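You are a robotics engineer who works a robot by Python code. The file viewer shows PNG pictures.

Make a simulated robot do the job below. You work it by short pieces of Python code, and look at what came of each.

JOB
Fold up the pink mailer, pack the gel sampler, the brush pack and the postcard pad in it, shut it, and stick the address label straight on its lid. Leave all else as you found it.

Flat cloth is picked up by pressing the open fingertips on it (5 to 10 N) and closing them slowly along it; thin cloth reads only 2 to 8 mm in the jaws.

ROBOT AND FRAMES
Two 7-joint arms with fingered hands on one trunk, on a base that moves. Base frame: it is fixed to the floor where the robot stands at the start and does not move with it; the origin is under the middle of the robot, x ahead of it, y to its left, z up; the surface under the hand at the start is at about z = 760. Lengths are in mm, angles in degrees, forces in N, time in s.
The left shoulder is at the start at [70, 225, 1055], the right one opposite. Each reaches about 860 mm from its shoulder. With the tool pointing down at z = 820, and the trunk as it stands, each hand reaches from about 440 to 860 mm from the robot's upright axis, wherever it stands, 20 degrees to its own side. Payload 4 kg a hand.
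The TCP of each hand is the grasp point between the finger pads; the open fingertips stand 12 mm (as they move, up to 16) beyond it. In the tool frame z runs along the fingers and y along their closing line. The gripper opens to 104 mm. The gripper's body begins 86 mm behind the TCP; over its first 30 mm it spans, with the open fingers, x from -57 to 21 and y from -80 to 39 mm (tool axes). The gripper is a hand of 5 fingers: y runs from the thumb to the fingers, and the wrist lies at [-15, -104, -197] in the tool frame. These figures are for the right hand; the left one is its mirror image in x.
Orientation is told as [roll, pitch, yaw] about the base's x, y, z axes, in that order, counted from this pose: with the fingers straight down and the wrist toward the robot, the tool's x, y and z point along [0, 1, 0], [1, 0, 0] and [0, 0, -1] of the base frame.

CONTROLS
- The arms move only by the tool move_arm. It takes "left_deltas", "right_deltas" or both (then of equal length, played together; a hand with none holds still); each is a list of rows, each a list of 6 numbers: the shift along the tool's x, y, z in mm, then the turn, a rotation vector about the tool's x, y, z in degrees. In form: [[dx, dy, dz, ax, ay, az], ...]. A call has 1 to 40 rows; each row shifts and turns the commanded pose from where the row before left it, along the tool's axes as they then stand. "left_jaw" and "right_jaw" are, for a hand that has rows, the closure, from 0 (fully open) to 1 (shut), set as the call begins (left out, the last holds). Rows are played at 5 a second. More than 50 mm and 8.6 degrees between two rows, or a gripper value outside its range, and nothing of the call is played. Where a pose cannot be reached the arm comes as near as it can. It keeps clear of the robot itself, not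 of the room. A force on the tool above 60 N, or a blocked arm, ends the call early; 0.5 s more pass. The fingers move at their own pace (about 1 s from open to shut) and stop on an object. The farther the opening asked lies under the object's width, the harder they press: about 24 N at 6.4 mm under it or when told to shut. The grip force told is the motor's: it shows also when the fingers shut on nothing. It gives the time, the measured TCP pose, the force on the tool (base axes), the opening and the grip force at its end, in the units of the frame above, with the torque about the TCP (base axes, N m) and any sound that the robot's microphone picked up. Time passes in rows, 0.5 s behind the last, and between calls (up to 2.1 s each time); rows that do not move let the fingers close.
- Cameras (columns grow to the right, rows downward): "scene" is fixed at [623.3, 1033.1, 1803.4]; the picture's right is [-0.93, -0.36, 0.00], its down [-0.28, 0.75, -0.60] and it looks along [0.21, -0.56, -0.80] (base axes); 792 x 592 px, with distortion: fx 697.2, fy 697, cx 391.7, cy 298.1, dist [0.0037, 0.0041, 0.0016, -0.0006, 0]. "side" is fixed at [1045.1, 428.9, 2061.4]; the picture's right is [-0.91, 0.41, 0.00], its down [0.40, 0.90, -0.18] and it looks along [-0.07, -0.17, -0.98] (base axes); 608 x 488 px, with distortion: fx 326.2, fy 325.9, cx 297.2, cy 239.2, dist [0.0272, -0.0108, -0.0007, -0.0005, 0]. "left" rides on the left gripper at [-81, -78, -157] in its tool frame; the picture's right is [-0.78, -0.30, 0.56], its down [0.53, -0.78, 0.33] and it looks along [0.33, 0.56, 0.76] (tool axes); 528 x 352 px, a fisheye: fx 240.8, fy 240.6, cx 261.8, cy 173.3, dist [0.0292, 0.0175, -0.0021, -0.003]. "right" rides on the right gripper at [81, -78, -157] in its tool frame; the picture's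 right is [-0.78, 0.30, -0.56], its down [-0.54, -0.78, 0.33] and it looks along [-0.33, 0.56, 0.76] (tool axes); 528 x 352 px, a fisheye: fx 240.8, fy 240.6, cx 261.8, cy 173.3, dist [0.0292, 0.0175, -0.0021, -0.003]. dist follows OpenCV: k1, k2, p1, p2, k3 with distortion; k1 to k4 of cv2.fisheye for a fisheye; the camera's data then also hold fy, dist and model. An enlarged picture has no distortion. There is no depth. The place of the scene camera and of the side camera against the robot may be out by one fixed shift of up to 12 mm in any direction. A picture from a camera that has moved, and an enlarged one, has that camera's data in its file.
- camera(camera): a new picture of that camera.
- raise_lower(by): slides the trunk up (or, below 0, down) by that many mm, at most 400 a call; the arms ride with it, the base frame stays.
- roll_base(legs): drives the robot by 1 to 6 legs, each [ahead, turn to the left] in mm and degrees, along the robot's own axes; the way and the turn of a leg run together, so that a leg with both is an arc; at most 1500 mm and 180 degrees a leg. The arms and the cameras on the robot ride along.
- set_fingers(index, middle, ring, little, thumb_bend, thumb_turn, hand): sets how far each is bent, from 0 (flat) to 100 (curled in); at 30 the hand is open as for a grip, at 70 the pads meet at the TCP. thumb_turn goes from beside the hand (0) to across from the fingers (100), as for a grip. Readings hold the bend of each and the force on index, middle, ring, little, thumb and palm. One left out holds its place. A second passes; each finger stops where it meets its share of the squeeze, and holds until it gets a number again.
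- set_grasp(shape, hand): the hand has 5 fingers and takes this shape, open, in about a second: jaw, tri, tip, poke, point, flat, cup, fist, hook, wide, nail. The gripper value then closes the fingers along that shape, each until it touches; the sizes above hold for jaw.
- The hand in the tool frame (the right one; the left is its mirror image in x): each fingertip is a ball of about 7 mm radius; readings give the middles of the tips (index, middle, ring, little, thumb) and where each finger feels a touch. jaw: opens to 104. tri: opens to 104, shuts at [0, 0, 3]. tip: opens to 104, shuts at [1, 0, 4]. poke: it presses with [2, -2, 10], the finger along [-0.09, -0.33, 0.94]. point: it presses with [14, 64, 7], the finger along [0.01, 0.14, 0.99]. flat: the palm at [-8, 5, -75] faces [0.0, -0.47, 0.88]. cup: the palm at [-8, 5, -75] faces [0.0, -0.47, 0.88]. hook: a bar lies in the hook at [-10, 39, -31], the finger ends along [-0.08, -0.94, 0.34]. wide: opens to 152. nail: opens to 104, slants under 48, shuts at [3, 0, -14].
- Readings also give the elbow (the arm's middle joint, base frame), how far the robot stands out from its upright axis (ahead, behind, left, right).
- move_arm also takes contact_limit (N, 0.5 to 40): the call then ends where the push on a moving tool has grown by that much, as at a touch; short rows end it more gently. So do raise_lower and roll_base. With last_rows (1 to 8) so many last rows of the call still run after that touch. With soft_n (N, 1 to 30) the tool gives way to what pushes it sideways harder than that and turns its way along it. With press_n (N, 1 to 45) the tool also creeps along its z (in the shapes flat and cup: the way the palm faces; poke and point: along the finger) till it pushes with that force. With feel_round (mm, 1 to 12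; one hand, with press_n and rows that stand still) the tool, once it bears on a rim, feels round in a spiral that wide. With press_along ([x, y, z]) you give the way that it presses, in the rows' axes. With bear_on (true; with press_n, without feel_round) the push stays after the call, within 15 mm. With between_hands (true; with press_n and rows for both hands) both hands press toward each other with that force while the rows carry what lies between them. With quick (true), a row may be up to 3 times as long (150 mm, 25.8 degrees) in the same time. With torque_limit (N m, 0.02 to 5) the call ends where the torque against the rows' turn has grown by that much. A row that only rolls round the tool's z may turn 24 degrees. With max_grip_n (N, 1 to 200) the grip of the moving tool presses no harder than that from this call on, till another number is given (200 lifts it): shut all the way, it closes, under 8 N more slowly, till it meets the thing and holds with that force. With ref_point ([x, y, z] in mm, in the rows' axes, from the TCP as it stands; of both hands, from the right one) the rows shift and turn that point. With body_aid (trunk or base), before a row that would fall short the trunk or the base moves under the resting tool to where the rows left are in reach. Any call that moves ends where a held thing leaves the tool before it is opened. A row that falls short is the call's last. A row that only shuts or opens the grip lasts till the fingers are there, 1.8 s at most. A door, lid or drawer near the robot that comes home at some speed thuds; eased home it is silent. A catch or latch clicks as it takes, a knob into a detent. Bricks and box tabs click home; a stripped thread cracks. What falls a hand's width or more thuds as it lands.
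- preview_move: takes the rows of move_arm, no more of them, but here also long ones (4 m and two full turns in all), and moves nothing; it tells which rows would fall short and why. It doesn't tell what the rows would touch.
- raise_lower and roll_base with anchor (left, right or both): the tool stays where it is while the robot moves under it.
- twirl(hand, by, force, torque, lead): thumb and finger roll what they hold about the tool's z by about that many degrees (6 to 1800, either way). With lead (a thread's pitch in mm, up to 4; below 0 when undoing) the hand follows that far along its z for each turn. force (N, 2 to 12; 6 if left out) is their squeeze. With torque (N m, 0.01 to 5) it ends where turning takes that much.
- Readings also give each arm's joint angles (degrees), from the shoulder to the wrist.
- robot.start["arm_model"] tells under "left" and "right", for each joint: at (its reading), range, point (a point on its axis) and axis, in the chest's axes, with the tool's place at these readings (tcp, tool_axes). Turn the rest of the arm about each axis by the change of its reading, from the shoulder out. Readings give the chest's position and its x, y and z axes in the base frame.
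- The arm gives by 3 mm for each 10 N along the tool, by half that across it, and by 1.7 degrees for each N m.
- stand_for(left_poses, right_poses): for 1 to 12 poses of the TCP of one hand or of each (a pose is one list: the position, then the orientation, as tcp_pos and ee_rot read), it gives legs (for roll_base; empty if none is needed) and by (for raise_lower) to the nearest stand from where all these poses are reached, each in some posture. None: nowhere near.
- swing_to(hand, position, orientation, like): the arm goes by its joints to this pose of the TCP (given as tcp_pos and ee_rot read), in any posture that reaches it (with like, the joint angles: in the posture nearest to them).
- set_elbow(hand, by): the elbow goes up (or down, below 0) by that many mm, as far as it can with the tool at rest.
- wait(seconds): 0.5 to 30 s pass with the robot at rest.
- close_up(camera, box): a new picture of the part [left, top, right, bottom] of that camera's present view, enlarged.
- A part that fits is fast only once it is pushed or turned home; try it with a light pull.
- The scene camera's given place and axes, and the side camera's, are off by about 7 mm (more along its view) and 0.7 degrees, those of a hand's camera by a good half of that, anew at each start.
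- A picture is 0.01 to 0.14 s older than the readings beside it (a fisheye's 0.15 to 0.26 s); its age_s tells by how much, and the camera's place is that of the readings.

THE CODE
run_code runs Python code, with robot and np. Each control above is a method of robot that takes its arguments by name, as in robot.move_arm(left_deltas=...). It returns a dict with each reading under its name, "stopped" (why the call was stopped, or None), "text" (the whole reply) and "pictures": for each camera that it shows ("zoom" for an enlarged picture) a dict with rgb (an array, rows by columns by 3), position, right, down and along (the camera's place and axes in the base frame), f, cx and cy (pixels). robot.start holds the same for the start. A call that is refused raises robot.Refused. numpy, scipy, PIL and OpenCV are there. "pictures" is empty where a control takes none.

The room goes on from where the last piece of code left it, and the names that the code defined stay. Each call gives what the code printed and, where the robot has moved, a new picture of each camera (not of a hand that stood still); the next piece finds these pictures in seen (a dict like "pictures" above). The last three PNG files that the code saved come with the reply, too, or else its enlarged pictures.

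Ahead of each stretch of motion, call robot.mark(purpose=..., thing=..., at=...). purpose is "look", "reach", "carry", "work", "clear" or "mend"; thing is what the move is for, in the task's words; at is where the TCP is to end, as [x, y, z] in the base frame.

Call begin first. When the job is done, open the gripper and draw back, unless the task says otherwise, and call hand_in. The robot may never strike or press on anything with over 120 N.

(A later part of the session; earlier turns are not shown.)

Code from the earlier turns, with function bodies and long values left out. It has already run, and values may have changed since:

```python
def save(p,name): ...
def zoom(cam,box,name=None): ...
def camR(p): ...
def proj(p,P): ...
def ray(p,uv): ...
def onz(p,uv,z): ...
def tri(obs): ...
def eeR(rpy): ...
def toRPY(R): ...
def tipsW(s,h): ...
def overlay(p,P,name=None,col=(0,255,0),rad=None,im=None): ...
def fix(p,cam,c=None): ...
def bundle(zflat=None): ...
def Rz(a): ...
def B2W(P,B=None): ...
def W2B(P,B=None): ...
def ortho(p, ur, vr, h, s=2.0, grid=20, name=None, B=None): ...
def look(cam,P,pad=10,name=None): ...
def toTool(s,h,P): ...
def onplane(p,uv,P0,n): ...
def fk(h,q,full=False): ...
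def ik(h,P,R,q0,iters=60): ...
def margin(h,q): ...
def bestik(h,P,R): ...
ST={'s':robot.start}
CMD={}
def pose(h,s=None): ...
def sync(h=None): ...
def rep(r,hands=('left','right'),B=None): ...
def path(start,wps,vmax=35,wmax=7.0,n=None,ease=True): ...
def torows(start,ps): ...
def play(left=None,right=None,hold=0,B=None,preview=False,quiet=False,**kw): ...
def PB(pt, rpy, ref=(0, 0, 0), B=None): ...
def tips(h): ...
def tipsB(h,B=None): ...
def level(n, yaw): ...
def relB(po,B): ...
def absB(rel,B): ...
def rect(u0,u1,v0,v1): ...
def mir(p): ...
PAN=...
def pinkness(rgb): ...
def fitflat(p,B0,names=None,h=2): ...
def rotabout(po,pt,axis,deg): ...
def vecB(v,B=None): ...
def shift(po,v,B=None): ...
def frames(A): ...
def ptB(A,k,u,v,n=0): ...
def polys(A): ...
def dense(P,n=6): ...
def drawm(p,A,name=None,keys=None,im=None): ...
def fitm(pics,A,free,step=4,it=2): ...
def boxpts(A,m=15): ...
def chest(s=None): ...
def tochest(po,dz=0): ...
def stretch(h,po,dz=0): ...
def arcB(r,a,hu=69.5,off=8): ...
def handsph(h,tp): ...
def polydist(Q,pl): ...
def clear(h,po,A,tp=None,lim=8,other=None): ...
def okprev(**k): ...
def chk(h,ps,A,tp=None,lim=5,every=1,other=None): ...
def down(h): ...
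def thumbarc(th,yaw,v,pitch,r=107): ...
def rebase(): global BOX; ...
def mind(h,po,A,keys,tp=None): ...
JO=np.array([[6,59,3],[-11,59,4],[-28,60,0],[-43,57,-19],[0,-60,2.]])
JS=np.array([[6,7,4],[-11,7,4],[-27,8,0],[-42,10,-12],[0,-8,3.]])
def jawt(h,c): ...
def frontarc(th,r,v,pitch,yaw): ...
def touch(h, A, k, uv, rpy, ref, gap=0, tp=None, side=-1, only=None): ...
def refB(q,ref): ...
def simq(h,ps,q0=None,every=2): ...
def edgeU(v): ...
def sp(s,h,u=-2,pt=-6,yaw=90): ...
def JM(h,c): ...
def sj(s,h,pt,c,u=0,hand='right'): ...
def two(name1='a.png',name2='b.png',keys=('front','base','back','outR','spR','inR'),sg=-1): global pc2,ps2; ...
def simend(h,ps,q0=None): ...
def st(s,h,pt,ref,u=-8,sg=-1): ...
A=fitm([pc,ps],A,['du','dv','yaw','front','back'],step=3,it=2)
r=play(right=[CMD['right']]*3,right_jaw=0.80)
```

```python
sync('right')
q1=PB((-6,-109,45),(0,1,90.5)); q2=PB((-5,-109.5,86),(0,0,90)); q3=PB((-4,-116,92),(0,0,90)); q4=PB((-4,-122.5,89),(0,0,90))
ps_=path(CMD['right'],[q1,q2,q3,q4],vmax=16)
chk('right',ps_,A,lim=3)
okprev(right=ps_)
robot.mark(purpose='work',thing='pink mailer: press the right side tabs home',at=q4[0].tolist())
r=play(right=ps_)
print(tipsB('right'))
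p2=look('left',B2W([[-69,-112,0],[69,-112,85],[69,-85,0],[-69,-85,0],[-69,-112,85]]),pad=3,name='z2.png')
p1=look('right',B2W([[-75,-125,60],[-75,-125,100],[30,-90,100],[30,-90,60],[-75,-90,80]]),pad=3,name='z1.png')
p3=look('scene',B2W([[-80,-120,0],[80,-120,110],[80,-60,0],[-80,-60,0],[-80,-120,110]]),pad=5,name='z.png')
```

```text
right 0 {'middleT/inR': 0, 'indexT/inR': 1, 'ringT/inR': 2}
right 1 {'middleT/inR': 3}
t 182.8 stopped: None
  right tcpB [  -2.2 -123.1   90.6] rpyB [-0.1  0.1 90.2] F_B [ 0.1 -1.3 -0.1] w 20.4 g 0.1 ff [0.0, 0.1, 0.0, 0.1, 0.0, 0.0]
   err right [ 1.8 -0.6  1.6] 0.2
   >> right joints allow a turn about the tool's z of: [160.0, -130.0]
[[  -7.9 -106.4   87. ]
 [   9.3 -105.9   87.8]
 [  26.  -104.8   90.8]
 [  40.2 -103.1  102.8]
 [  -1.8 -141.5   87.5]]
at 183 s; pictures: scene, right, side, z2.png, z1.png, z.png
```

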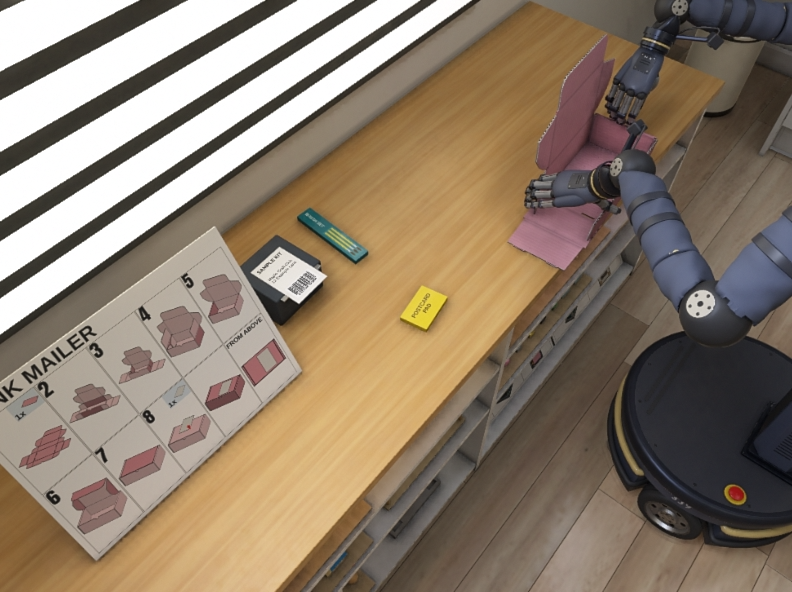

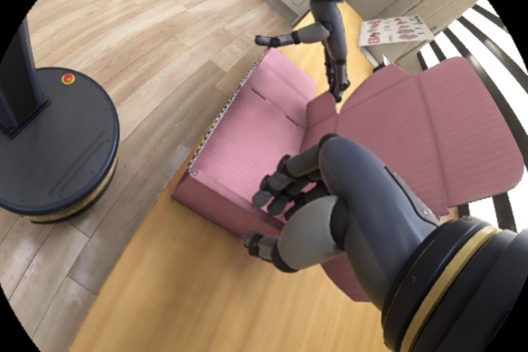

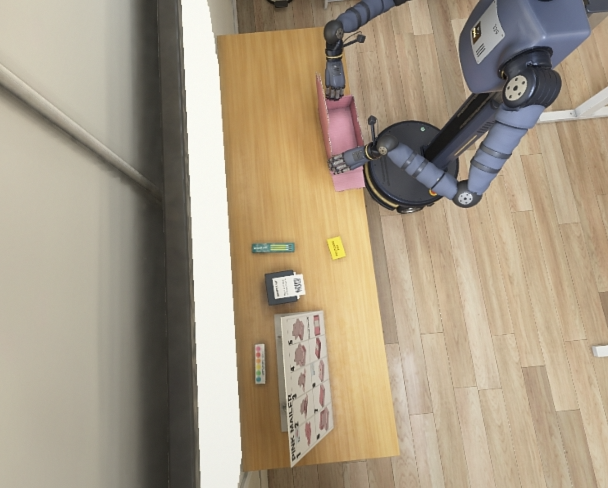

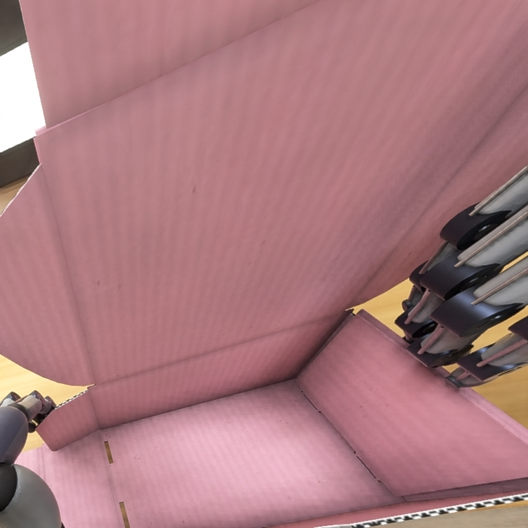

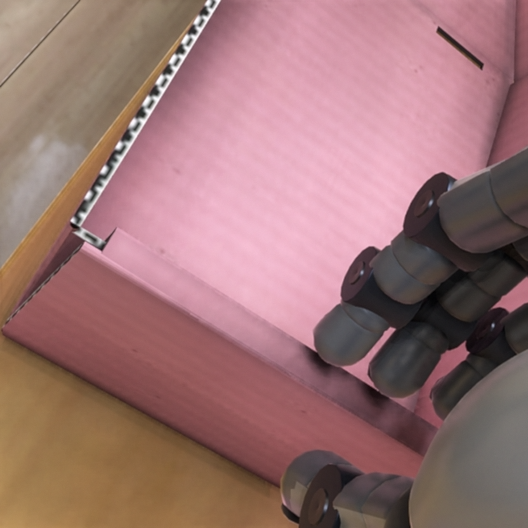

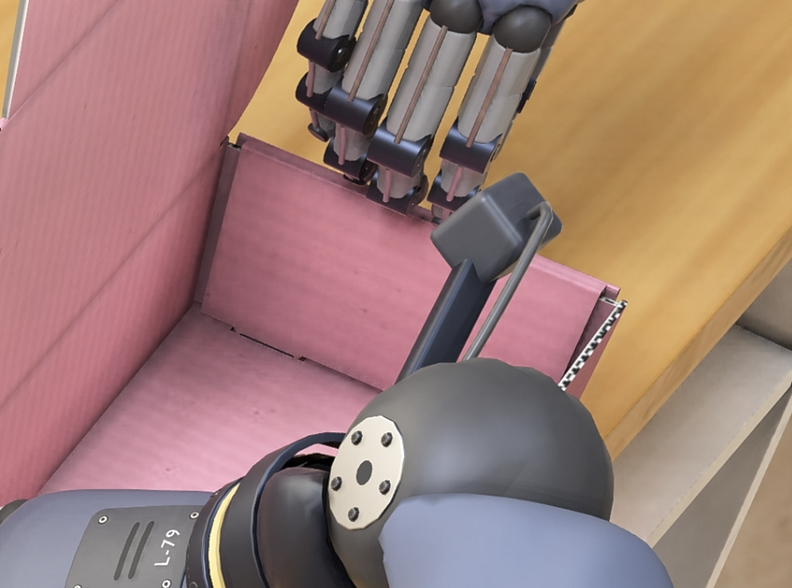

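```python
for h in (74,76,78):
    print(h,[np.round(W2B(onz(p1,px,760+h)),1).tolist() for px in [(118,229),(300,345),(87,243),(103,250),(250,345)]])
    print(h,[np.round(W2B(onz(p3,px,760+h)),1).tolist() for px in [(243,133),(617,288),(241,146),(605,297)]])
    print(h,[np.round(W2B(onz(p2,px,760+h)),1).tolist() for px in [(361,311),(525,425),(356,315),(518,428)]])
```

```text
74 [[[-64.5, -106.0, 74.0]], [[-13.2, -106.4, 74.0]], [[-68.7, -112.9, 74.0]], [[-65.0, -112.3, 74.0]], [[-25.0, -113.3, 74.0]]]
74 [[[70.7, -115.5, 74.0]], [[-67.8, -115.7, 74.0]], [[68.2, -108.6, 74.0]], [[-66.3, -108.9, 74.0]]]
74 [[[73.9, -116.1, 74.0]], [[-37.7, -119.8, 74.0]], [[71.5, -110.9, 74.0]], [[-38.5, -115.9, 74.0]]]
76 [[[-64.7, -107.0, 76.0]], [[-14.0, -107.4, 76.0]], [[-68.9, -113.9, 76.0]], [[-65.3, -113.3, 76.0]], [[-25.7, -114.3, 76.0]]]
76 [[[70.0, -112.9, 76.0]], [[-68.2, -113.0, 76.0]], [[67.5, -106.0, 76.0]], [[-66.8, -106.3, 76.0]]]
76 [[[72.2, -113.2, 76.0]], [[-38.0, -116.9, 76.0]], [[69.8, -108.1, 76.0]], [[-38.8, -113.1, 76.0]]]
78 [[[-65.0, -108.1, 78.0]], [[-14.9, -108.5, 78.0]], [[-69.1, -114.9, 78.0]], [[-65.5, -114.3, 78.0]], [[-26.4, -115.3, 78.0]]]
78 [[[69.3, -110.3, 78.0]], [[-68.7, -110.4, 78.0]], [[66.8, -103.4, 78.0]], [[-67.2, -103.7, 78.0]]]
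78 [[[70.5, -110.4, 78.0]], [[-38.3, -114.0, 78.0]], [[68.1, -105.3, 78.0]], [[-39.1, -110.2, 78.0]]]
at 183 s; pictures: none, as the robot has not moved
```

```python
q=shift(CMD['right'],(-1.5,-2.2,-3))
r=play(right=[q]*8,press_n=8)
print(r['text'][:0], r.get('right_touch'), tipsB('right'))
p3=look('left',B2W([[-60,-112,0],[-15,-112,10],[-15,-95,0],[-60,-95,0]]),pad=3,name='z3.png')
p1=look('right',B2W([[-75,-125,60],[-75,-125,100],[30,-90,100],[30,-90,60],[-75,-90,80]]),pad=3,name='z1.png')
p2=look('scene',B2W([[10,-112,0],[60,-112,12],[60,-95,0],[10,-95,0]]),pad=3,name='z2.png')
```

```text
t 184.9 stopped: None
  right tcpB [  -4.  -123.7   87.9] rpyB [-0.3 -0.4 90. ] F_B [ 0.6 -0.5  8.6] w 20.5 g 0.0 ff [0.1, 8.3, 0.1, 0.0, 0.0, 0.0]
   left_mean force [0.58, -0.11, 2.4]
   right_mean force [0.27, 0.88, 8.51]
   heard click, click
   err right [1.5 1.  1.9] 0.5
   >> right joints allow a turn about the tool's z of: [150.0, -130.0]
   >> heard: click, click
 [None, [-6.7, 14.2, 12.3], None, None, None] [[ -10.9 -106.4   84.7]
 [   7.  -107.2   83.1]
 [  24.3 -105.5   88.4]
 [  38.4 -104.   100.5]
 [  -3.7 -142.    84.7]]
at 185 s; pictures: scene, side, z3.png, z1.png, z2.png
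```

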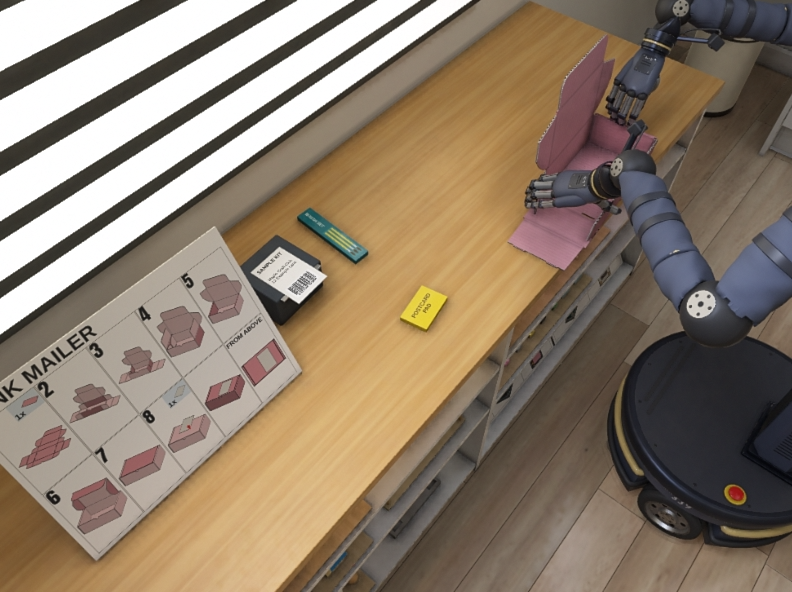

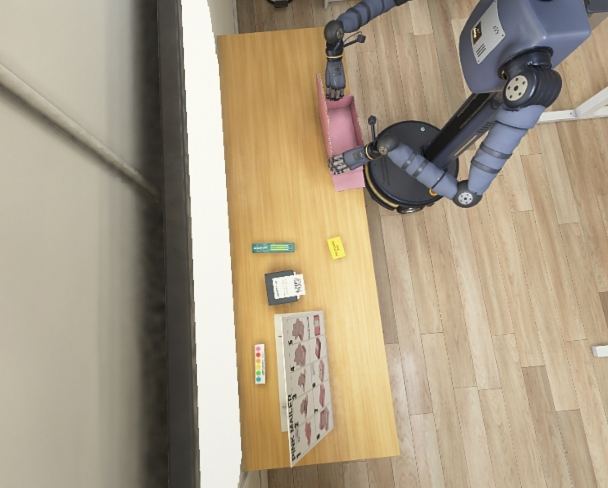

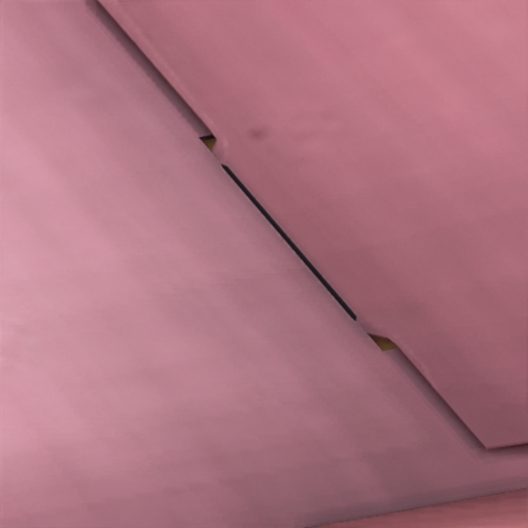

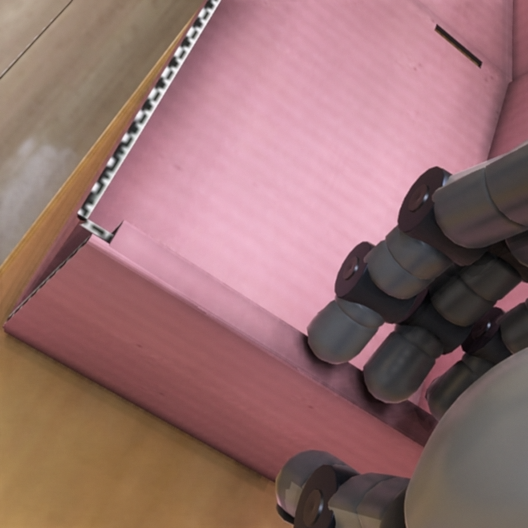

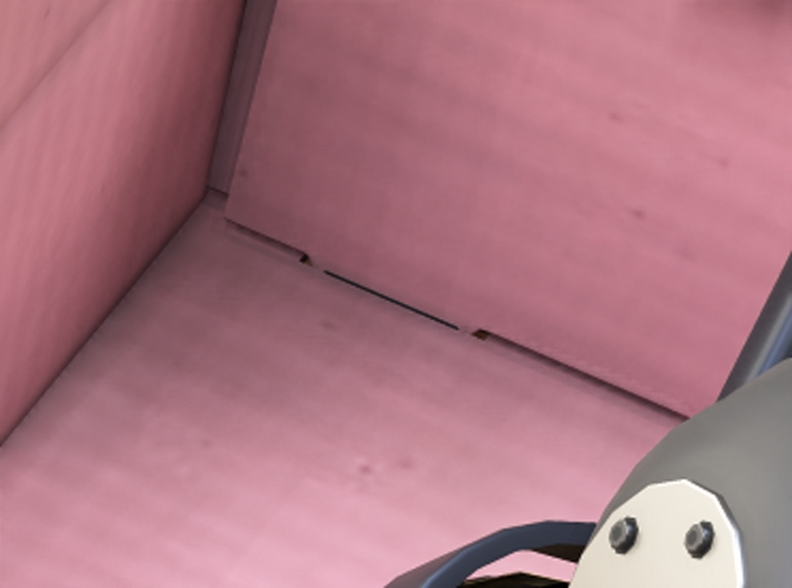

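```python
print(JO,JS); print(tipsB('left'))
print({k:v for k,v in ST['s'].items() if k.startswith('left')})
pl=look('left',B2W([[-90,100,0],[90,100,0],[90,190,80],[-90,190,80],[90,100,130]]),pad=5); drawm(pl,A,'l.png',keys=('feL','beL','back','front','duL'))
p3=look('scene',B2W([[-100,90,0],[100,90,150],[100,200,0],[-100,200,0],[-100,90,110]]),pad=5); drawm(p3,A,'z.png',keys=('feL','beL','back','front','duL'))
```

```text
[[  6.  59.   3.]
 [-11.  59.   4.]
 [-28.  60.   0.]
 [-43.  57. -19.]
 [  0. -60.   2.]] [[  6.   7.   4.]
 [-11.   7.   4.]
 [-27.   8.   0.]
 [-42.  10. -12.]
 [  0.  -8.   3.]]
[[ 73.4 151.1  54. ]
 [ 71.3 167.7  47.9]
 [ 69.2 184.3  43.7]
 [ 59.9 206.   57.9]
 [-91.1 130.   69.2]]
{'left_tcp_pos': [621.1, -14.9, 806.6], 'left_ee_rot': [-19.8, 5.9, -5.1], 'left_contact_force': [-1.1, -0.4, 2.1], 'left_mean force': [0.58, -0.11, 2.4], 'left_wrist_torque': [0.02, 0.13, -0.02], 'left_width': 152.1, 'left_grasp_force': 0.1, 'left_shape': 'wide', 'left_bend': [14.0, 16.0, 12.0, 0.0, 0.0, 100.0], 'left_finger forces': [0.9, 0.0, 0.1, 0.0, 2.0, 0.0], 'left_fingertips': [[-6.3, 81.9, -14.6], [11.4, 83.3, -14.6], [28.5, 84.4, -16.4], [45.5, 77.5, -37.0], [0.8, -84.5, -15.2]], 'left_touch': [[-8.2, 71.8, -28.4], None, None, None, [2.4, -66.7, -18.2]], 'left_joint angles': [17.0, 41.1, -43.9, 107.4, 20.9, -59.5, 70.7], 'left_elbow': [390.0, 339.6, 1009.3]}
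at 185 s; pictures: l.png, z.png
```

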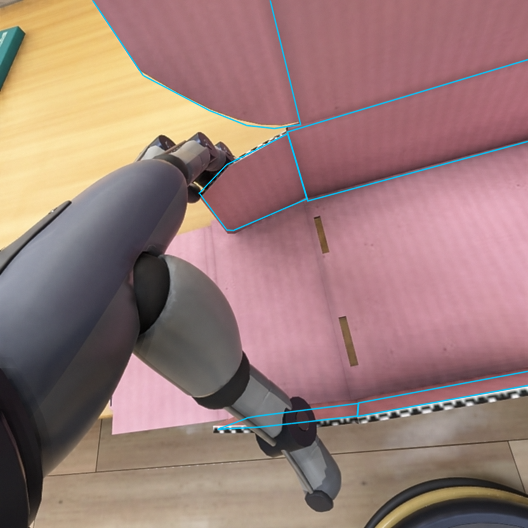

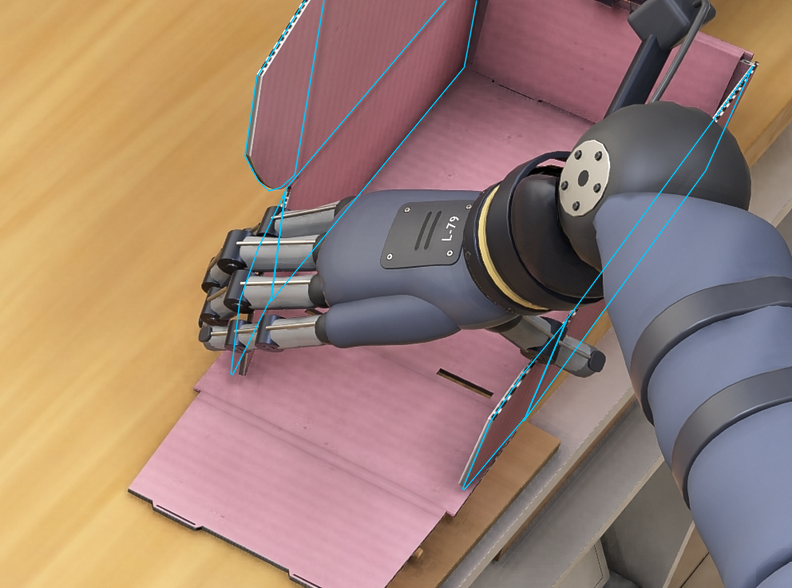

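```python
sync('right'); sync('left')
r1=PB((-3,-120,96),(0,0,90)); r2=PB((-2,-75,100),(0,0,90)); r3=PB((0,-35,70),(0,0,91)); r4=PB((0,-26,17),(0,0,92))
pR=path(CMD['right'],[r1,r2,r3,r4],vmax=24)
chk('right',pR,A,tp=jawt('right',1),lim=6,other=(pose('left'),None))
print(len(pR),simend('right',pR))
l1=shift(CMD['left'],(-9,0,0.5))
pL=[CMD['left']]*2+path(CMD['left'],[l1],n=6)
okprev(left=pL,right=pR)
print(clear('right',r4,A,tp=jawt('right',1),lim=20))
```

```text
right 8 {'indexT/base': 4, 'middleT/base': 4, 'thumbT/base': 4, 'indexT/table': 6, 'middleT/table': 6}
9 (True, 35, [40, 12, -52, 65, 70, -68, -66])
{'indexT/base': 4, 'middleT/base': 4, 'thumbT/base': 4, 'indexT/table': 6, 'middleT/table': 6, 'thumbT/table': 6, 'ringT/base': 8}
at 185 s; pictures: scene, side
```

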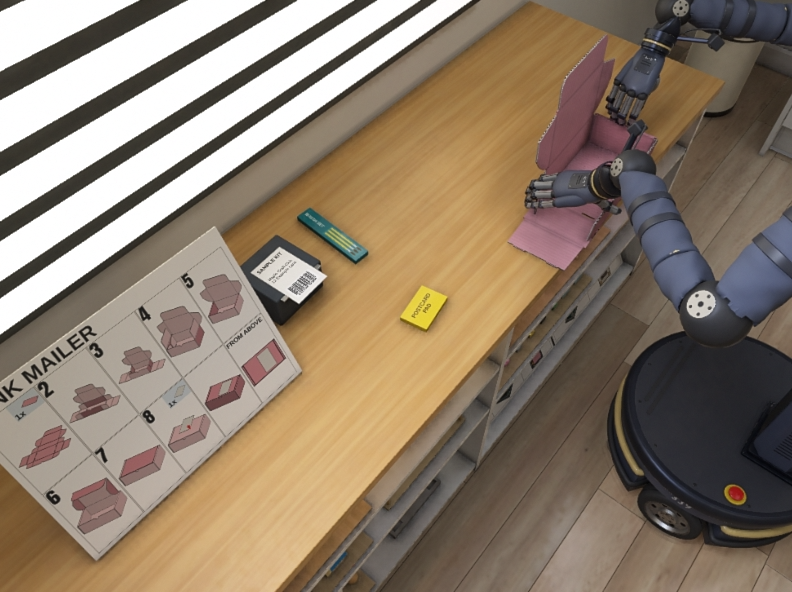

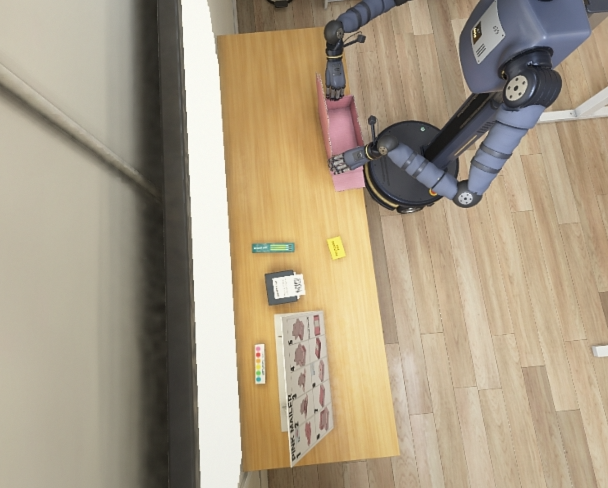

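```python
r2=PB((-2,-72,102),(0,0,90))
pR=path(CMD['right'],[PB((-3,-121,98),(0,0,90)),r2,r3,r4],vmax=22)
chk('right',pR,A,lim=4)
robot.mark(purpose='reach',thing='pink mailer: hold its floor',at=r4[0].tolist())
r=play(left=pL,right=pR)
A['outR']=91
ps2=look('side',B2W([[-120,290,0],[120,290,70],[120,-170,0],[-120,-170,0]]),pad=15)
pc2=look('scene',B2W([[-120,280,0],[120,170,220],[120,-170,220],[-120,-170,0],[120,280,0]]),pad=5)
A=fitm([pc2,ps2],A,['du','dv','yaw','front','back','lid'])
drawm(ps2,A,'a.png'); drawm(pc2,A,'b.png');
```

```text
right 9 {'middleT/base': 3}
t 187.4 stopped: None
  left tcpB [-16.1 136.8  47.1] rpyB [-19.8   5.7   9.8] F_B [0.5 0.2 2.9] w 151.3 g 0.0 ff [1.4, 0.1, 0.0, 0.0, 1.3, 0.0]
  right tcpB [ -1.5 -27.1  14.4] rpyB [ 0.3  0.3 92. ] F_B [-2.7 -0.4  8.9] w 22.3 g 0.1 ff [1.6, 0.8, 0.0, 0.0, 4.7, 0.0]
   err left [ 1.6 -1.3  0. ] 0.2
   err right [-1.5 -1.1 -2.6] 0.4
   >> left joints allow a turn about the tool's z of: [40.0, -120.0]
   >> right joints allow a turn about the tool's z of: [110.0, -50.0]
{'pitch': 0.0, 'dh': 0.0, 'du': -3.3, 'front': 88.8, 'dv': -2.2, 'yaw': 1.4, 'back': 83.9, 'lid': 2.5, 'outL': 0.1, 'outR': 91.0, 'duR': 2.9, 'feR': 89.0, 'beR': 89.0, 'spR': 90.0, 'inR': 88.0, 'beL': 10.0, 'feL': 3.0, 'roll': 0.0}
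at 187 s; pictures: scene, right, left, side, a.png, b.png
```

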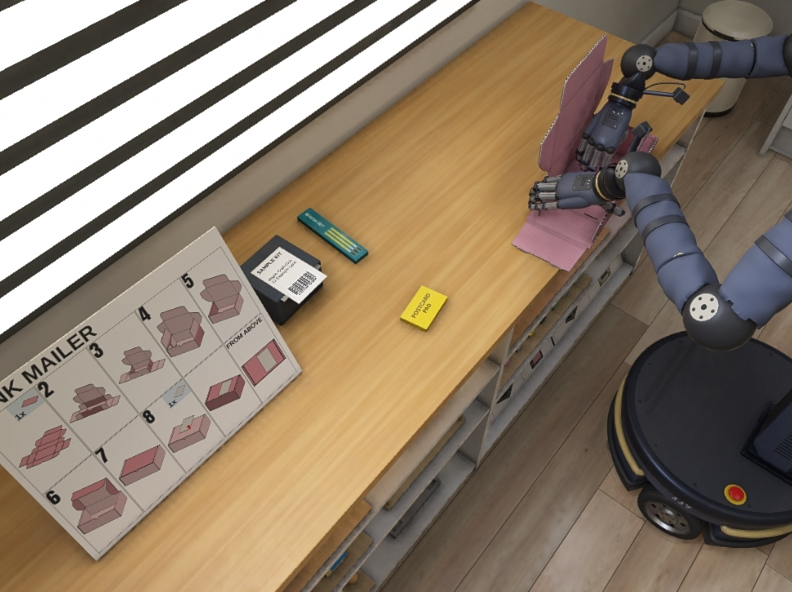

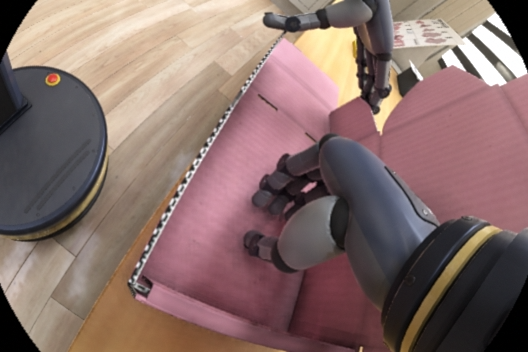

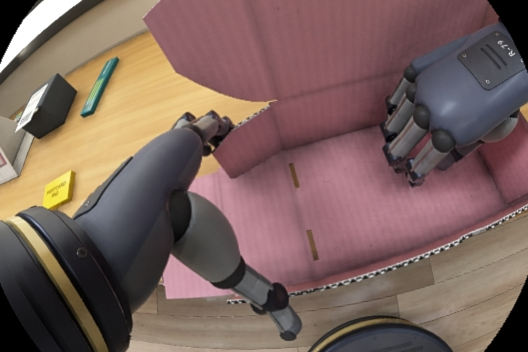

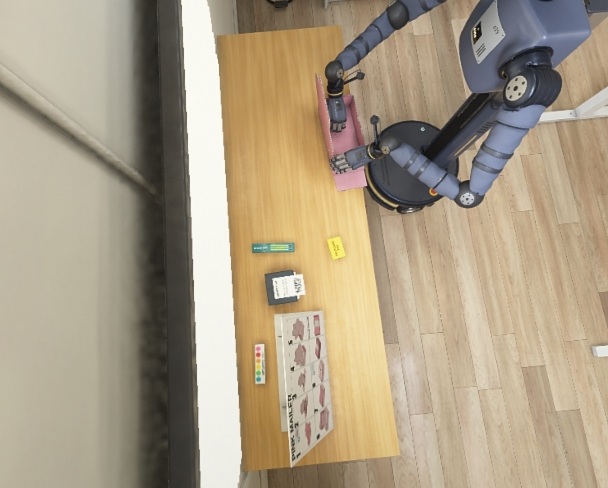

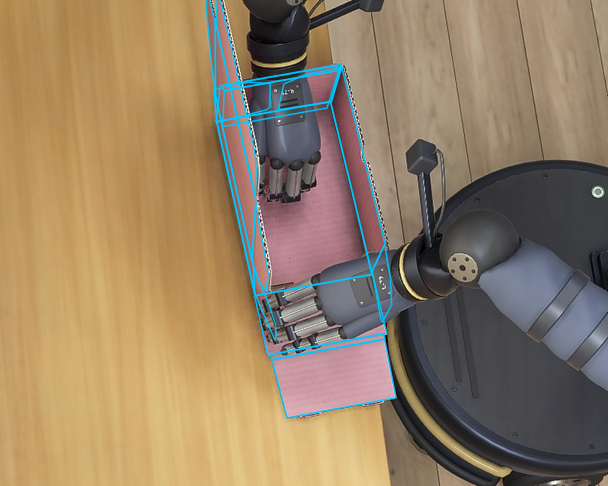

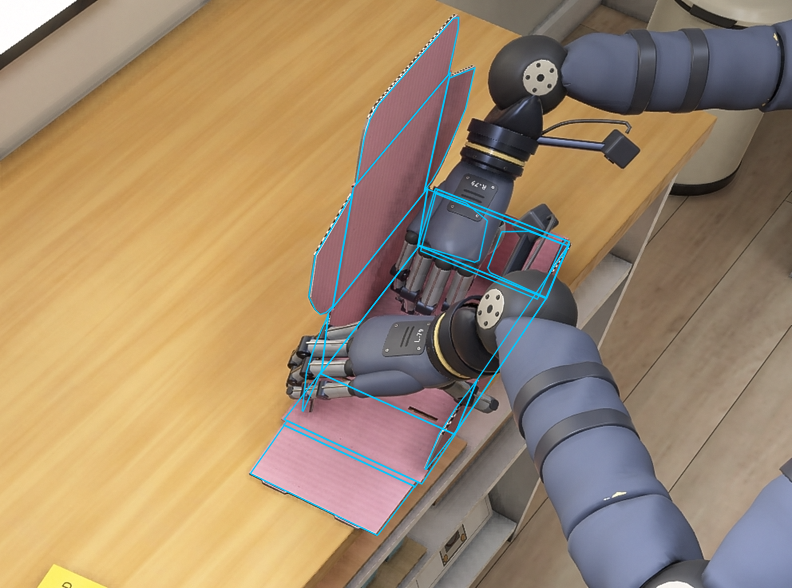

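```python
rebase()
robot.mark(purpose='work',thing='pink mailer: hold its floor down',at=pose('right')[0].tolist())
sync('right')
r=play(right=[CMD['right']]*4,press_n=15,bear_on=True)
print('edge',edgeU(167),edgeU(250)); print(tipsB('left'))
def earang(h,po,tp,A,k):
    # least fold angle of ear k at which the hand (outside it) does not penetrate
    C,rr,nm=handsph(h,tp); X=W2B(po[0]+C@po[1].T); best=None
    for a in np.arange(135,-1,-1.):
        B=dict(A);B[k]=a; R,t=frames(B)[k]; d=polydist((X-t)@R,PAN[k])-rr-1
        if d.min()<0:
            i=int(d.argmin()); L=((X[i]-t)@R); return a+1,nm[i],np.round(L).tolist()
    return None
def widet(h,w):
    # fingertips in the shape wide at opening w
    if w<=104: return jawt(h,1-w/104)
    f=(w-104)/48; W0=np.array([[5.4,82.3,-14.9],[-11.4,83.3,-14.6],[-28.5,84.4,-16.4],[-45.5,77.5,-37],[0,-83.2,-14.8]])
    t=JO+(W0-JO)*f; t[:,2]+=4*f*(1-f)*2; return t*[1 if h=='right' else -1,1,1]
for w,pt,rpy in [(152,(-30,134,47),(-20,5,5)),(104,(-22,138,55),(-20,3,0)),(70,(-6,132,55),(-22,0,0)),(58,(0,118,54),(-25,0,0)),(58,(0,98,52),(-28,0,0)),(58,(0,92,52),(-30,0,0))]:
    q=PB(pt,rpy); tp=widet('left',w); B=dict(A); f=earang('left',q,tp,A,'feL'); b=earang('left',q,tp,A,'beL')
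    if f: B['feL']=f[0]+1
    if b: B['beL']=b[0]+1
    print(w,pt,f,b); print('    ',clear('left',q,B,tp,lim=8,other=(pose('right'),None)))
```

```text
BOX TB [608.   46.5   0. ] 5.37
t 188.7 stopped: None
  right tcpB [  2.3 -24.5  16.3] rpyB [ 0.2  0.5 90.6] F_B [-2.2 -2.6 17.2] w 18.5 g 0.1 ff [3.5, 0.0, 0.0, 0.0, 13.1, 0.0]
   left_mean force [1.55, -0.26, 0.78]
   right_mean force [-2.12, -1.29, 14.43]
   err right [1.1 0.5 1.9] 0.2
   >> right joints allow a turn about the tool's z of: [110.0, -50.0]
edge -51.060750986288326 -43.29021519246237
[[ 72.6 152.1  55.3]
 [ 69.7 167.8  49.4]
 [ 68.  184.4  45.2]
 [ 59.2 206.3  59.4]
 [-92.2 134.5  70.8]]
152 (-30, 134, 47) None (np.float64(51.0), 'indexM', [134.0, 153.0, -9.0])
     {'indexM/beL': 1, 'indexT/beL': 3}
104 (-22, 138, 55) (np.float64(7.0), 'thumbM', [-137.0, 139.0, -9.0]) (np.float64(71.0), 'indexT', [116.0, 152.0, -8.0])
     {'thumbM/feL': 1, 'indexT/beL': 1, 'indexM/beL': 2, 'thumbT/feL': 7}
70 (-6, 132, 55) (np.float64(63.0), 'thumbT', [-118.0, 138.0, -8.0]) (np.float64(81.0), 'indexT', [116.0, 150.0, -8.0])
     {'thumbT/feL': 1, 'indexT/beL': 1, 'thumbM/feL': 2, 'indexM/beL': 4}
58 (0, 118, 54) (np.float64(94.0), 'thumbT', [-116.0, 142.0, -8.0]) (np.float64(102.0), 'indexT', [115.0, 147.0, -8.0])
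     {'thumbT/feL': 1, 'indexT/beL': 1, 'thumbM/feL': 4, 'indexM/beL': 5}
58 (0, 98, 52) (np.float64(127.0), 'thumbT', [-115.0, 144.0, -8.0]) (np.float64(128.0), 'indexT', [114.0, 152.0, -7.0])
     {'thumbT/feL': 1, 'indexT/beL': 1, 'thumbM/feL': 4, 'indexM/beL': 5}
58 (0, 92, 52) (np.float64(135.0), 'thumbT', [-115.0, 147.0, -8.0]) (np.float64(134.0), 'indexT', [114.0, 155.0, -7.0])
     {'thumbT/feL': 1, 'indexT/beL': 1, 'thumbM/feL': 5, 'indexM/beL': 5}
at 189 s; pictures: scene, right, side
```

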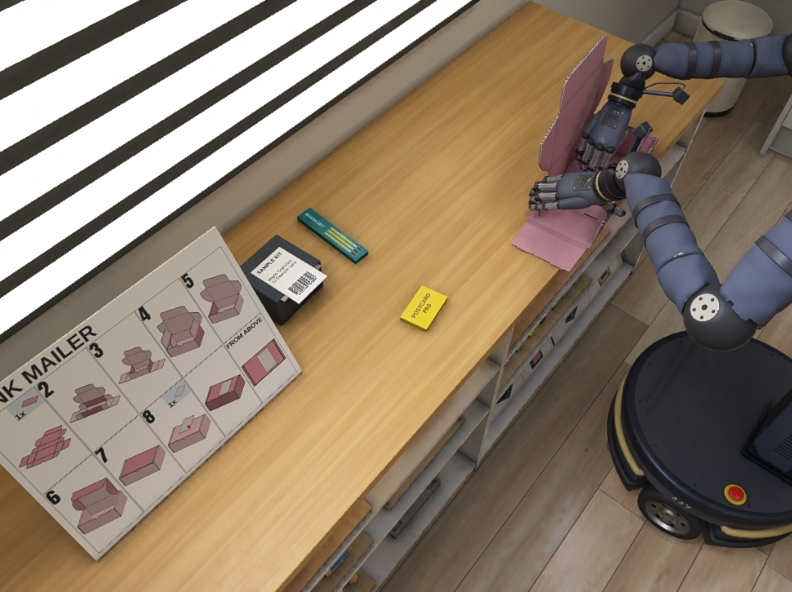

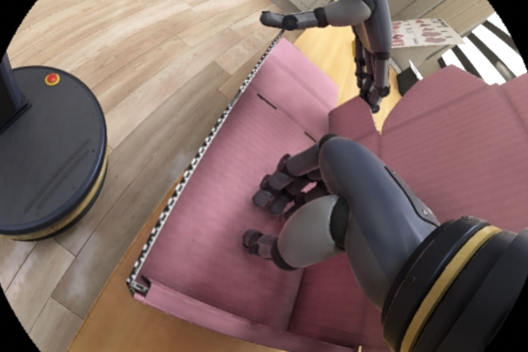

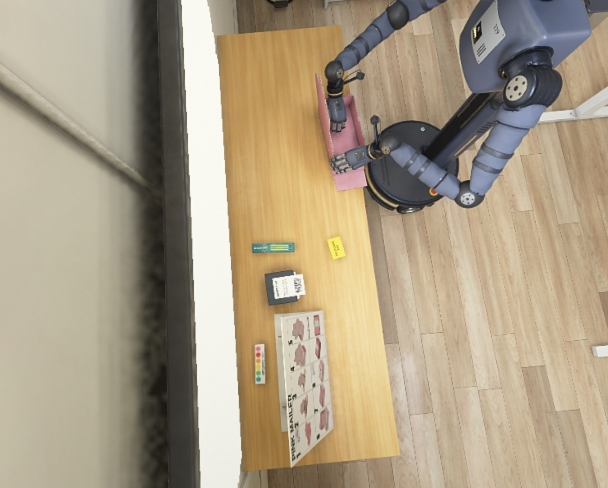

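```python
sync('left')
q1=PB((-30,135,52),(-20,4,3))
p1_=path(CMD['left'],[q1],n=5); okprev(left=p1_)
robot.mark(purpose='work',thing='pink mailer: fold the left ears in',at=PB((0,100,52),(-28,0,0))[0].tolist())
r=play(left=p1_)
print(tipsB('left'), r.get('left_touch'))
pl=look('left',B2W([[-90,100,0],[90,100,0],[90,190,80],[-90,190,80],[90,100,130]]),pad=5); drawm(pl,A,'l.png',keys=('back','front','duL'))
p3=look('scene',B2W([[-100,90,0],[100,90,150],[100,200,0],[-100,200,0],[-100,90,110]]),pad=5); drawm(p3,A,'z.png',keys=('back','front','duL'));
```

```text
t 190.3 stopped: None
  left tcpB [-29.6 135.2  50.2] rpyB [-20.3   4.1   3.1] F_B [ 1.3  1.  -1. ] w 152.0 g 0.1 ff [1.5, 0.0, 0.0, 0.0, 0.1, 0.0]
   err left [ 0.4  0.2 -1.8] 0.3
   >> left joints allow a turn about the tool's z of: [40.0, -120.0]
[[  52.8  138.6   59.5]
 [  53.2  155.5   54. ]
 [  53.1  172.2   49.6]
 [  45.9  194.9   63.5]
 [-112.7  135.6   70.1]] [[-10.1, 77.7, -17.1], None, None, None, None]
at 190 s; pictures: scene, right, left, side, l.png, z.png
```

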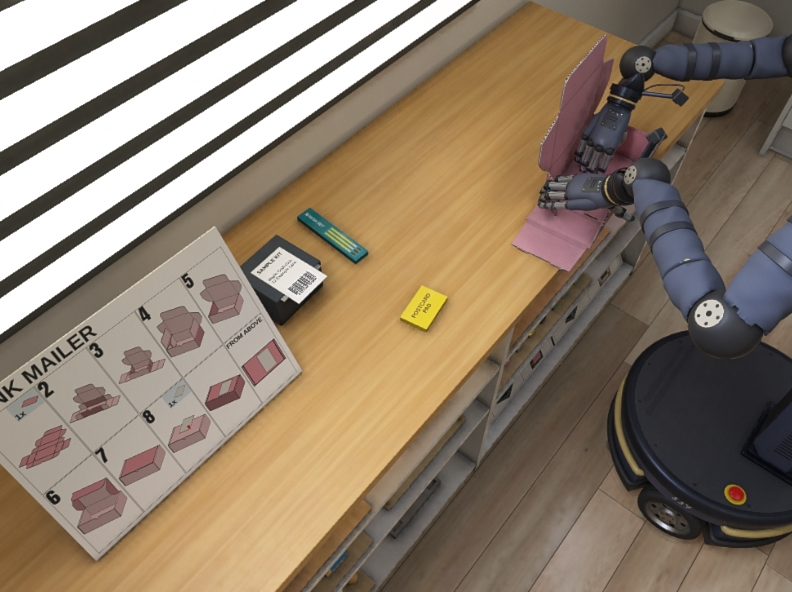

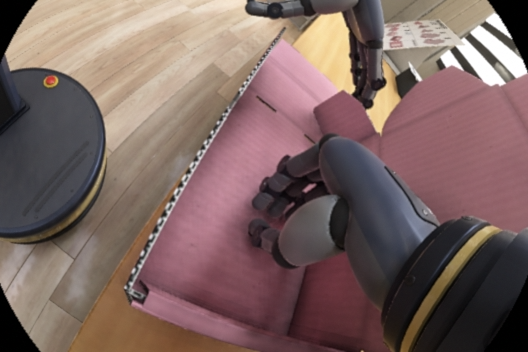

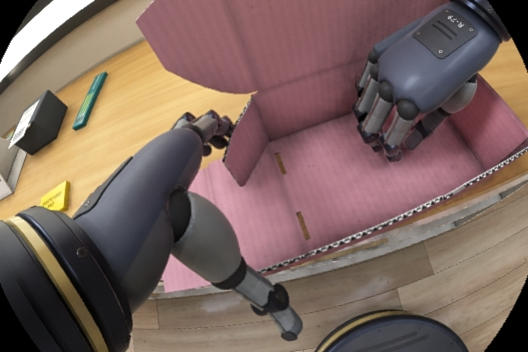

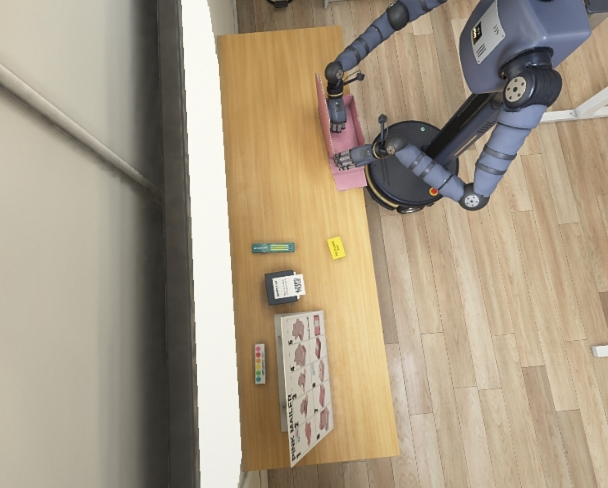

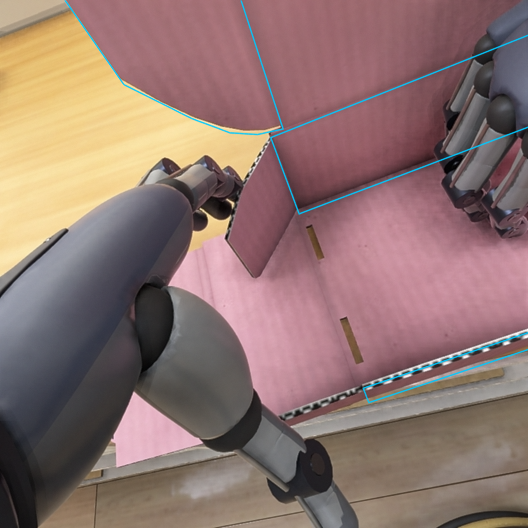

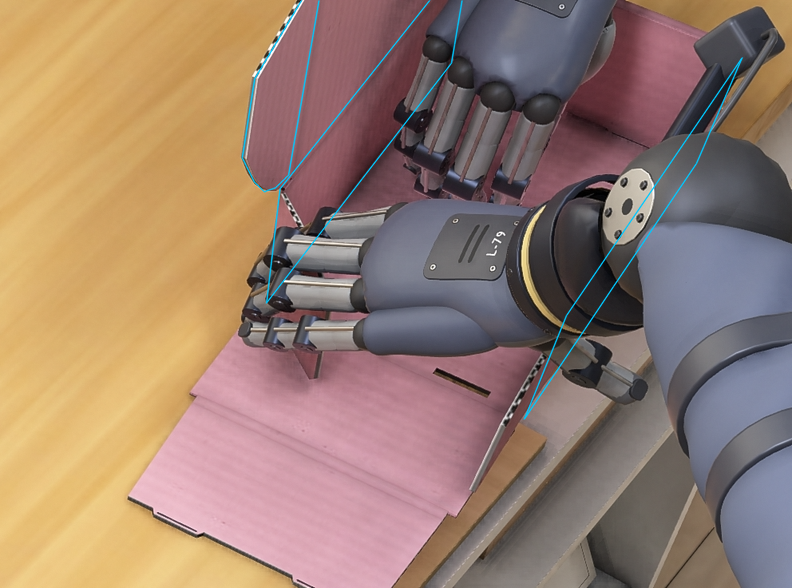

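```python
q2=PB((-3,131,54),(-22,0,0))
p2_=[CMD['left']]+path(CMD['left'],[q2],n=5); okprev(left=p2_)
r=play(left=p2_,left_jaw=0.34)
print(tipsB('left'), r.get('left_touch'))
pl=look('left',B2W([[-90,100,0],[90,100,0],[90,190,80],[-90,190,80],[90,100,130]]),pad=5); drawm(pl,A,'l.png',keys=('back','front','duL'))
p3=look('scene',B2W([[-100,90,0],[100,90,150],[100,200,0],[-100,200,0],[-100,90,110]]),pad=5); drawm(p3,A,'z.png',keys=('back','front','duL'));
```

```text
t 193.4 stopped: None
  left tcpB [ -1.7 132.5  53.4] rpyB [-22.1  -0.3   0.2] F_B [0.7 2.5 0.8] w 94.1 g 2.7 ff [1.6, 0.0, 0.0, 0.1, 1.0, 0.0]
   err left [ 1.3  1.5 -0.6] 0.4
   >> left joints allow a turn about the tool's z of: [40.0, -90.0]
[[ 52.8 126.4  50.7]
 [ 52.7 141.1  46. ]
 [ 55.9 157.8  43.3]
 [ 54.  178.7  55.2]
 [-48.8 132.4  47.6]] [[-10.2, 51.6, 6.1], None, None, None, [-3.1, -42.5, 6.4]]
at 194 s; pictures: scene, right, left, side, l.png, z.png
```

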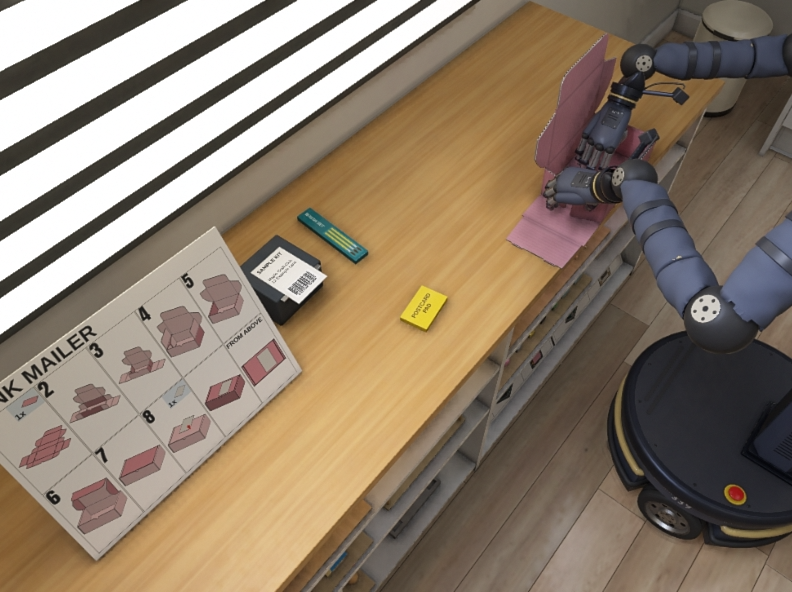

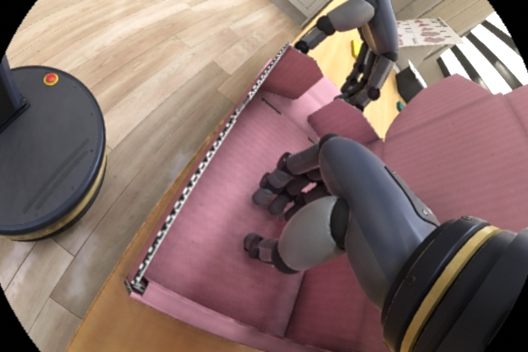

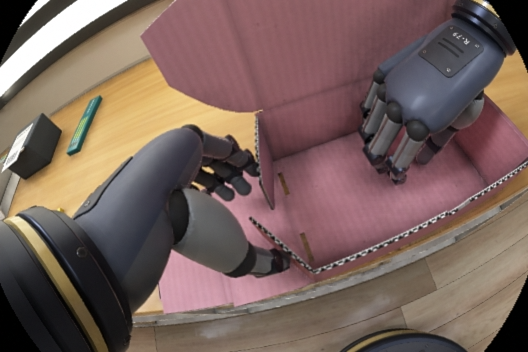

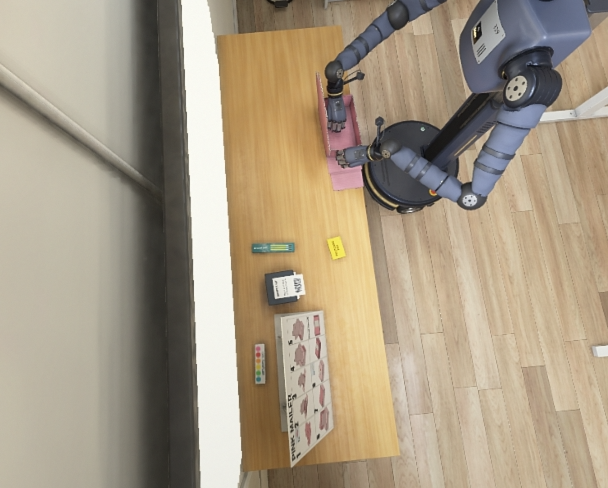

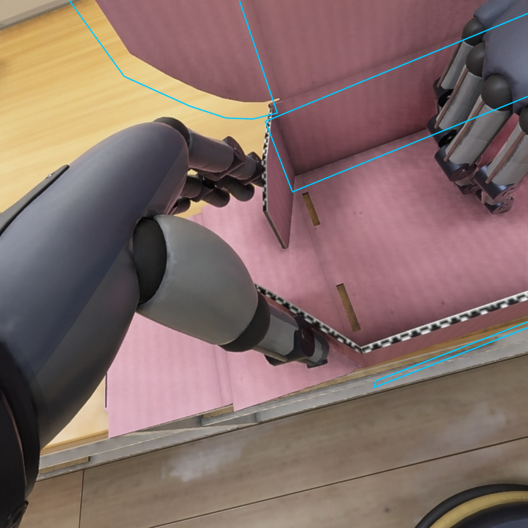

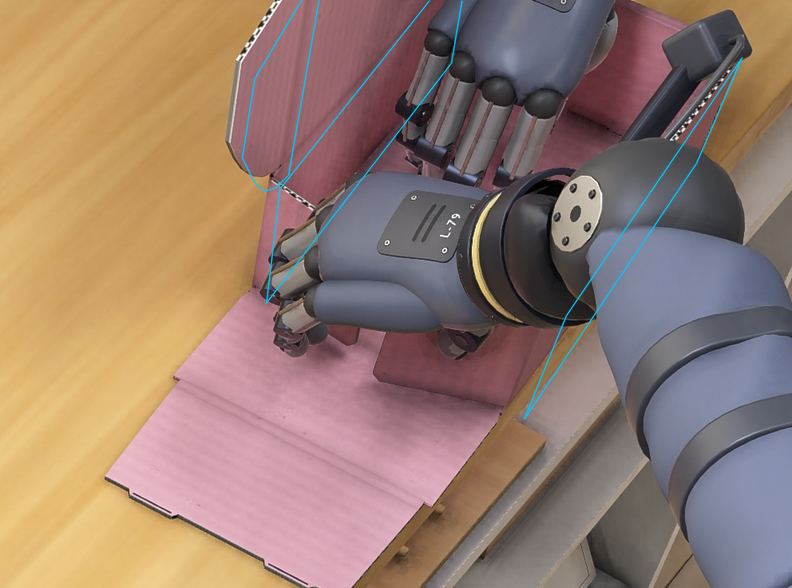

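```python
def fitbox(free=('du','dv','yaw','front','back','lid'),show=True):
    global A,ps2,pc2
    ps2=look('side',B2W([[-120,290,0],[120,290,70],[120,-170,0],[-120,-170,0]]),pad=15)
    pc2=look('scene',B2W([[-120,280,0],[120,170,220],[120,-170,220],[-120,-170,0],[120,280,0]]),pad=5)
    A=fitm([pc2,ps2],A,list(free))
    if show: drawm(ps2,A,'a.png'); drawm(pc2,A,'b.png')
A.update(feL=65,beL=70)
fitbox(); rebase(); print(edgeU(167),edgeU(250)); print(tipsB('left')); print(ST['s']['right_contact_force'],ST['s']['right_finger forces'],tipsB('right'))
```

```text
{'pitch': 0.0, 'dh': 0.0, 'du': 4.8, 'front': 90.3, 'dv': -2.0, 'yaw': -2.4, 'back': 84.7, 'lid': 1.4, 'outL': 0.1, 'outR': 91.0, 'duR': 2.9, 'feR': 89.0, 'beR': 89.0, 'spR': 90.0, 'inR': 88.0, 'beL': 70.0, 'feL': 65.0, 'roll': 0.0}
BOX TB [613.   44.9   0. ] 2.97
-63.01100834107331 -58.71017888020526
[[ 42.6 130.3  50.7]
 [ 41.8 145.   46. ]
 [ 44.4 161.9  43.3]
 [ 41.5 182.7  55.2]
 [-59.2 132.1  47.6]]
[0.4, 0.5, 14.3] [6.7, 0.0, 0.0, 0.1, 8.0, 0.0] [[-10.2  -1.7  10.6]
 [  8.1  -2.7  10.4]
 [ 25.1  -2.1  15. ]
 [ 39.2   0.2  27. ]
 [ -0.  -43.   11.9]]
at 194 s; pictures: a.png, b.png
```

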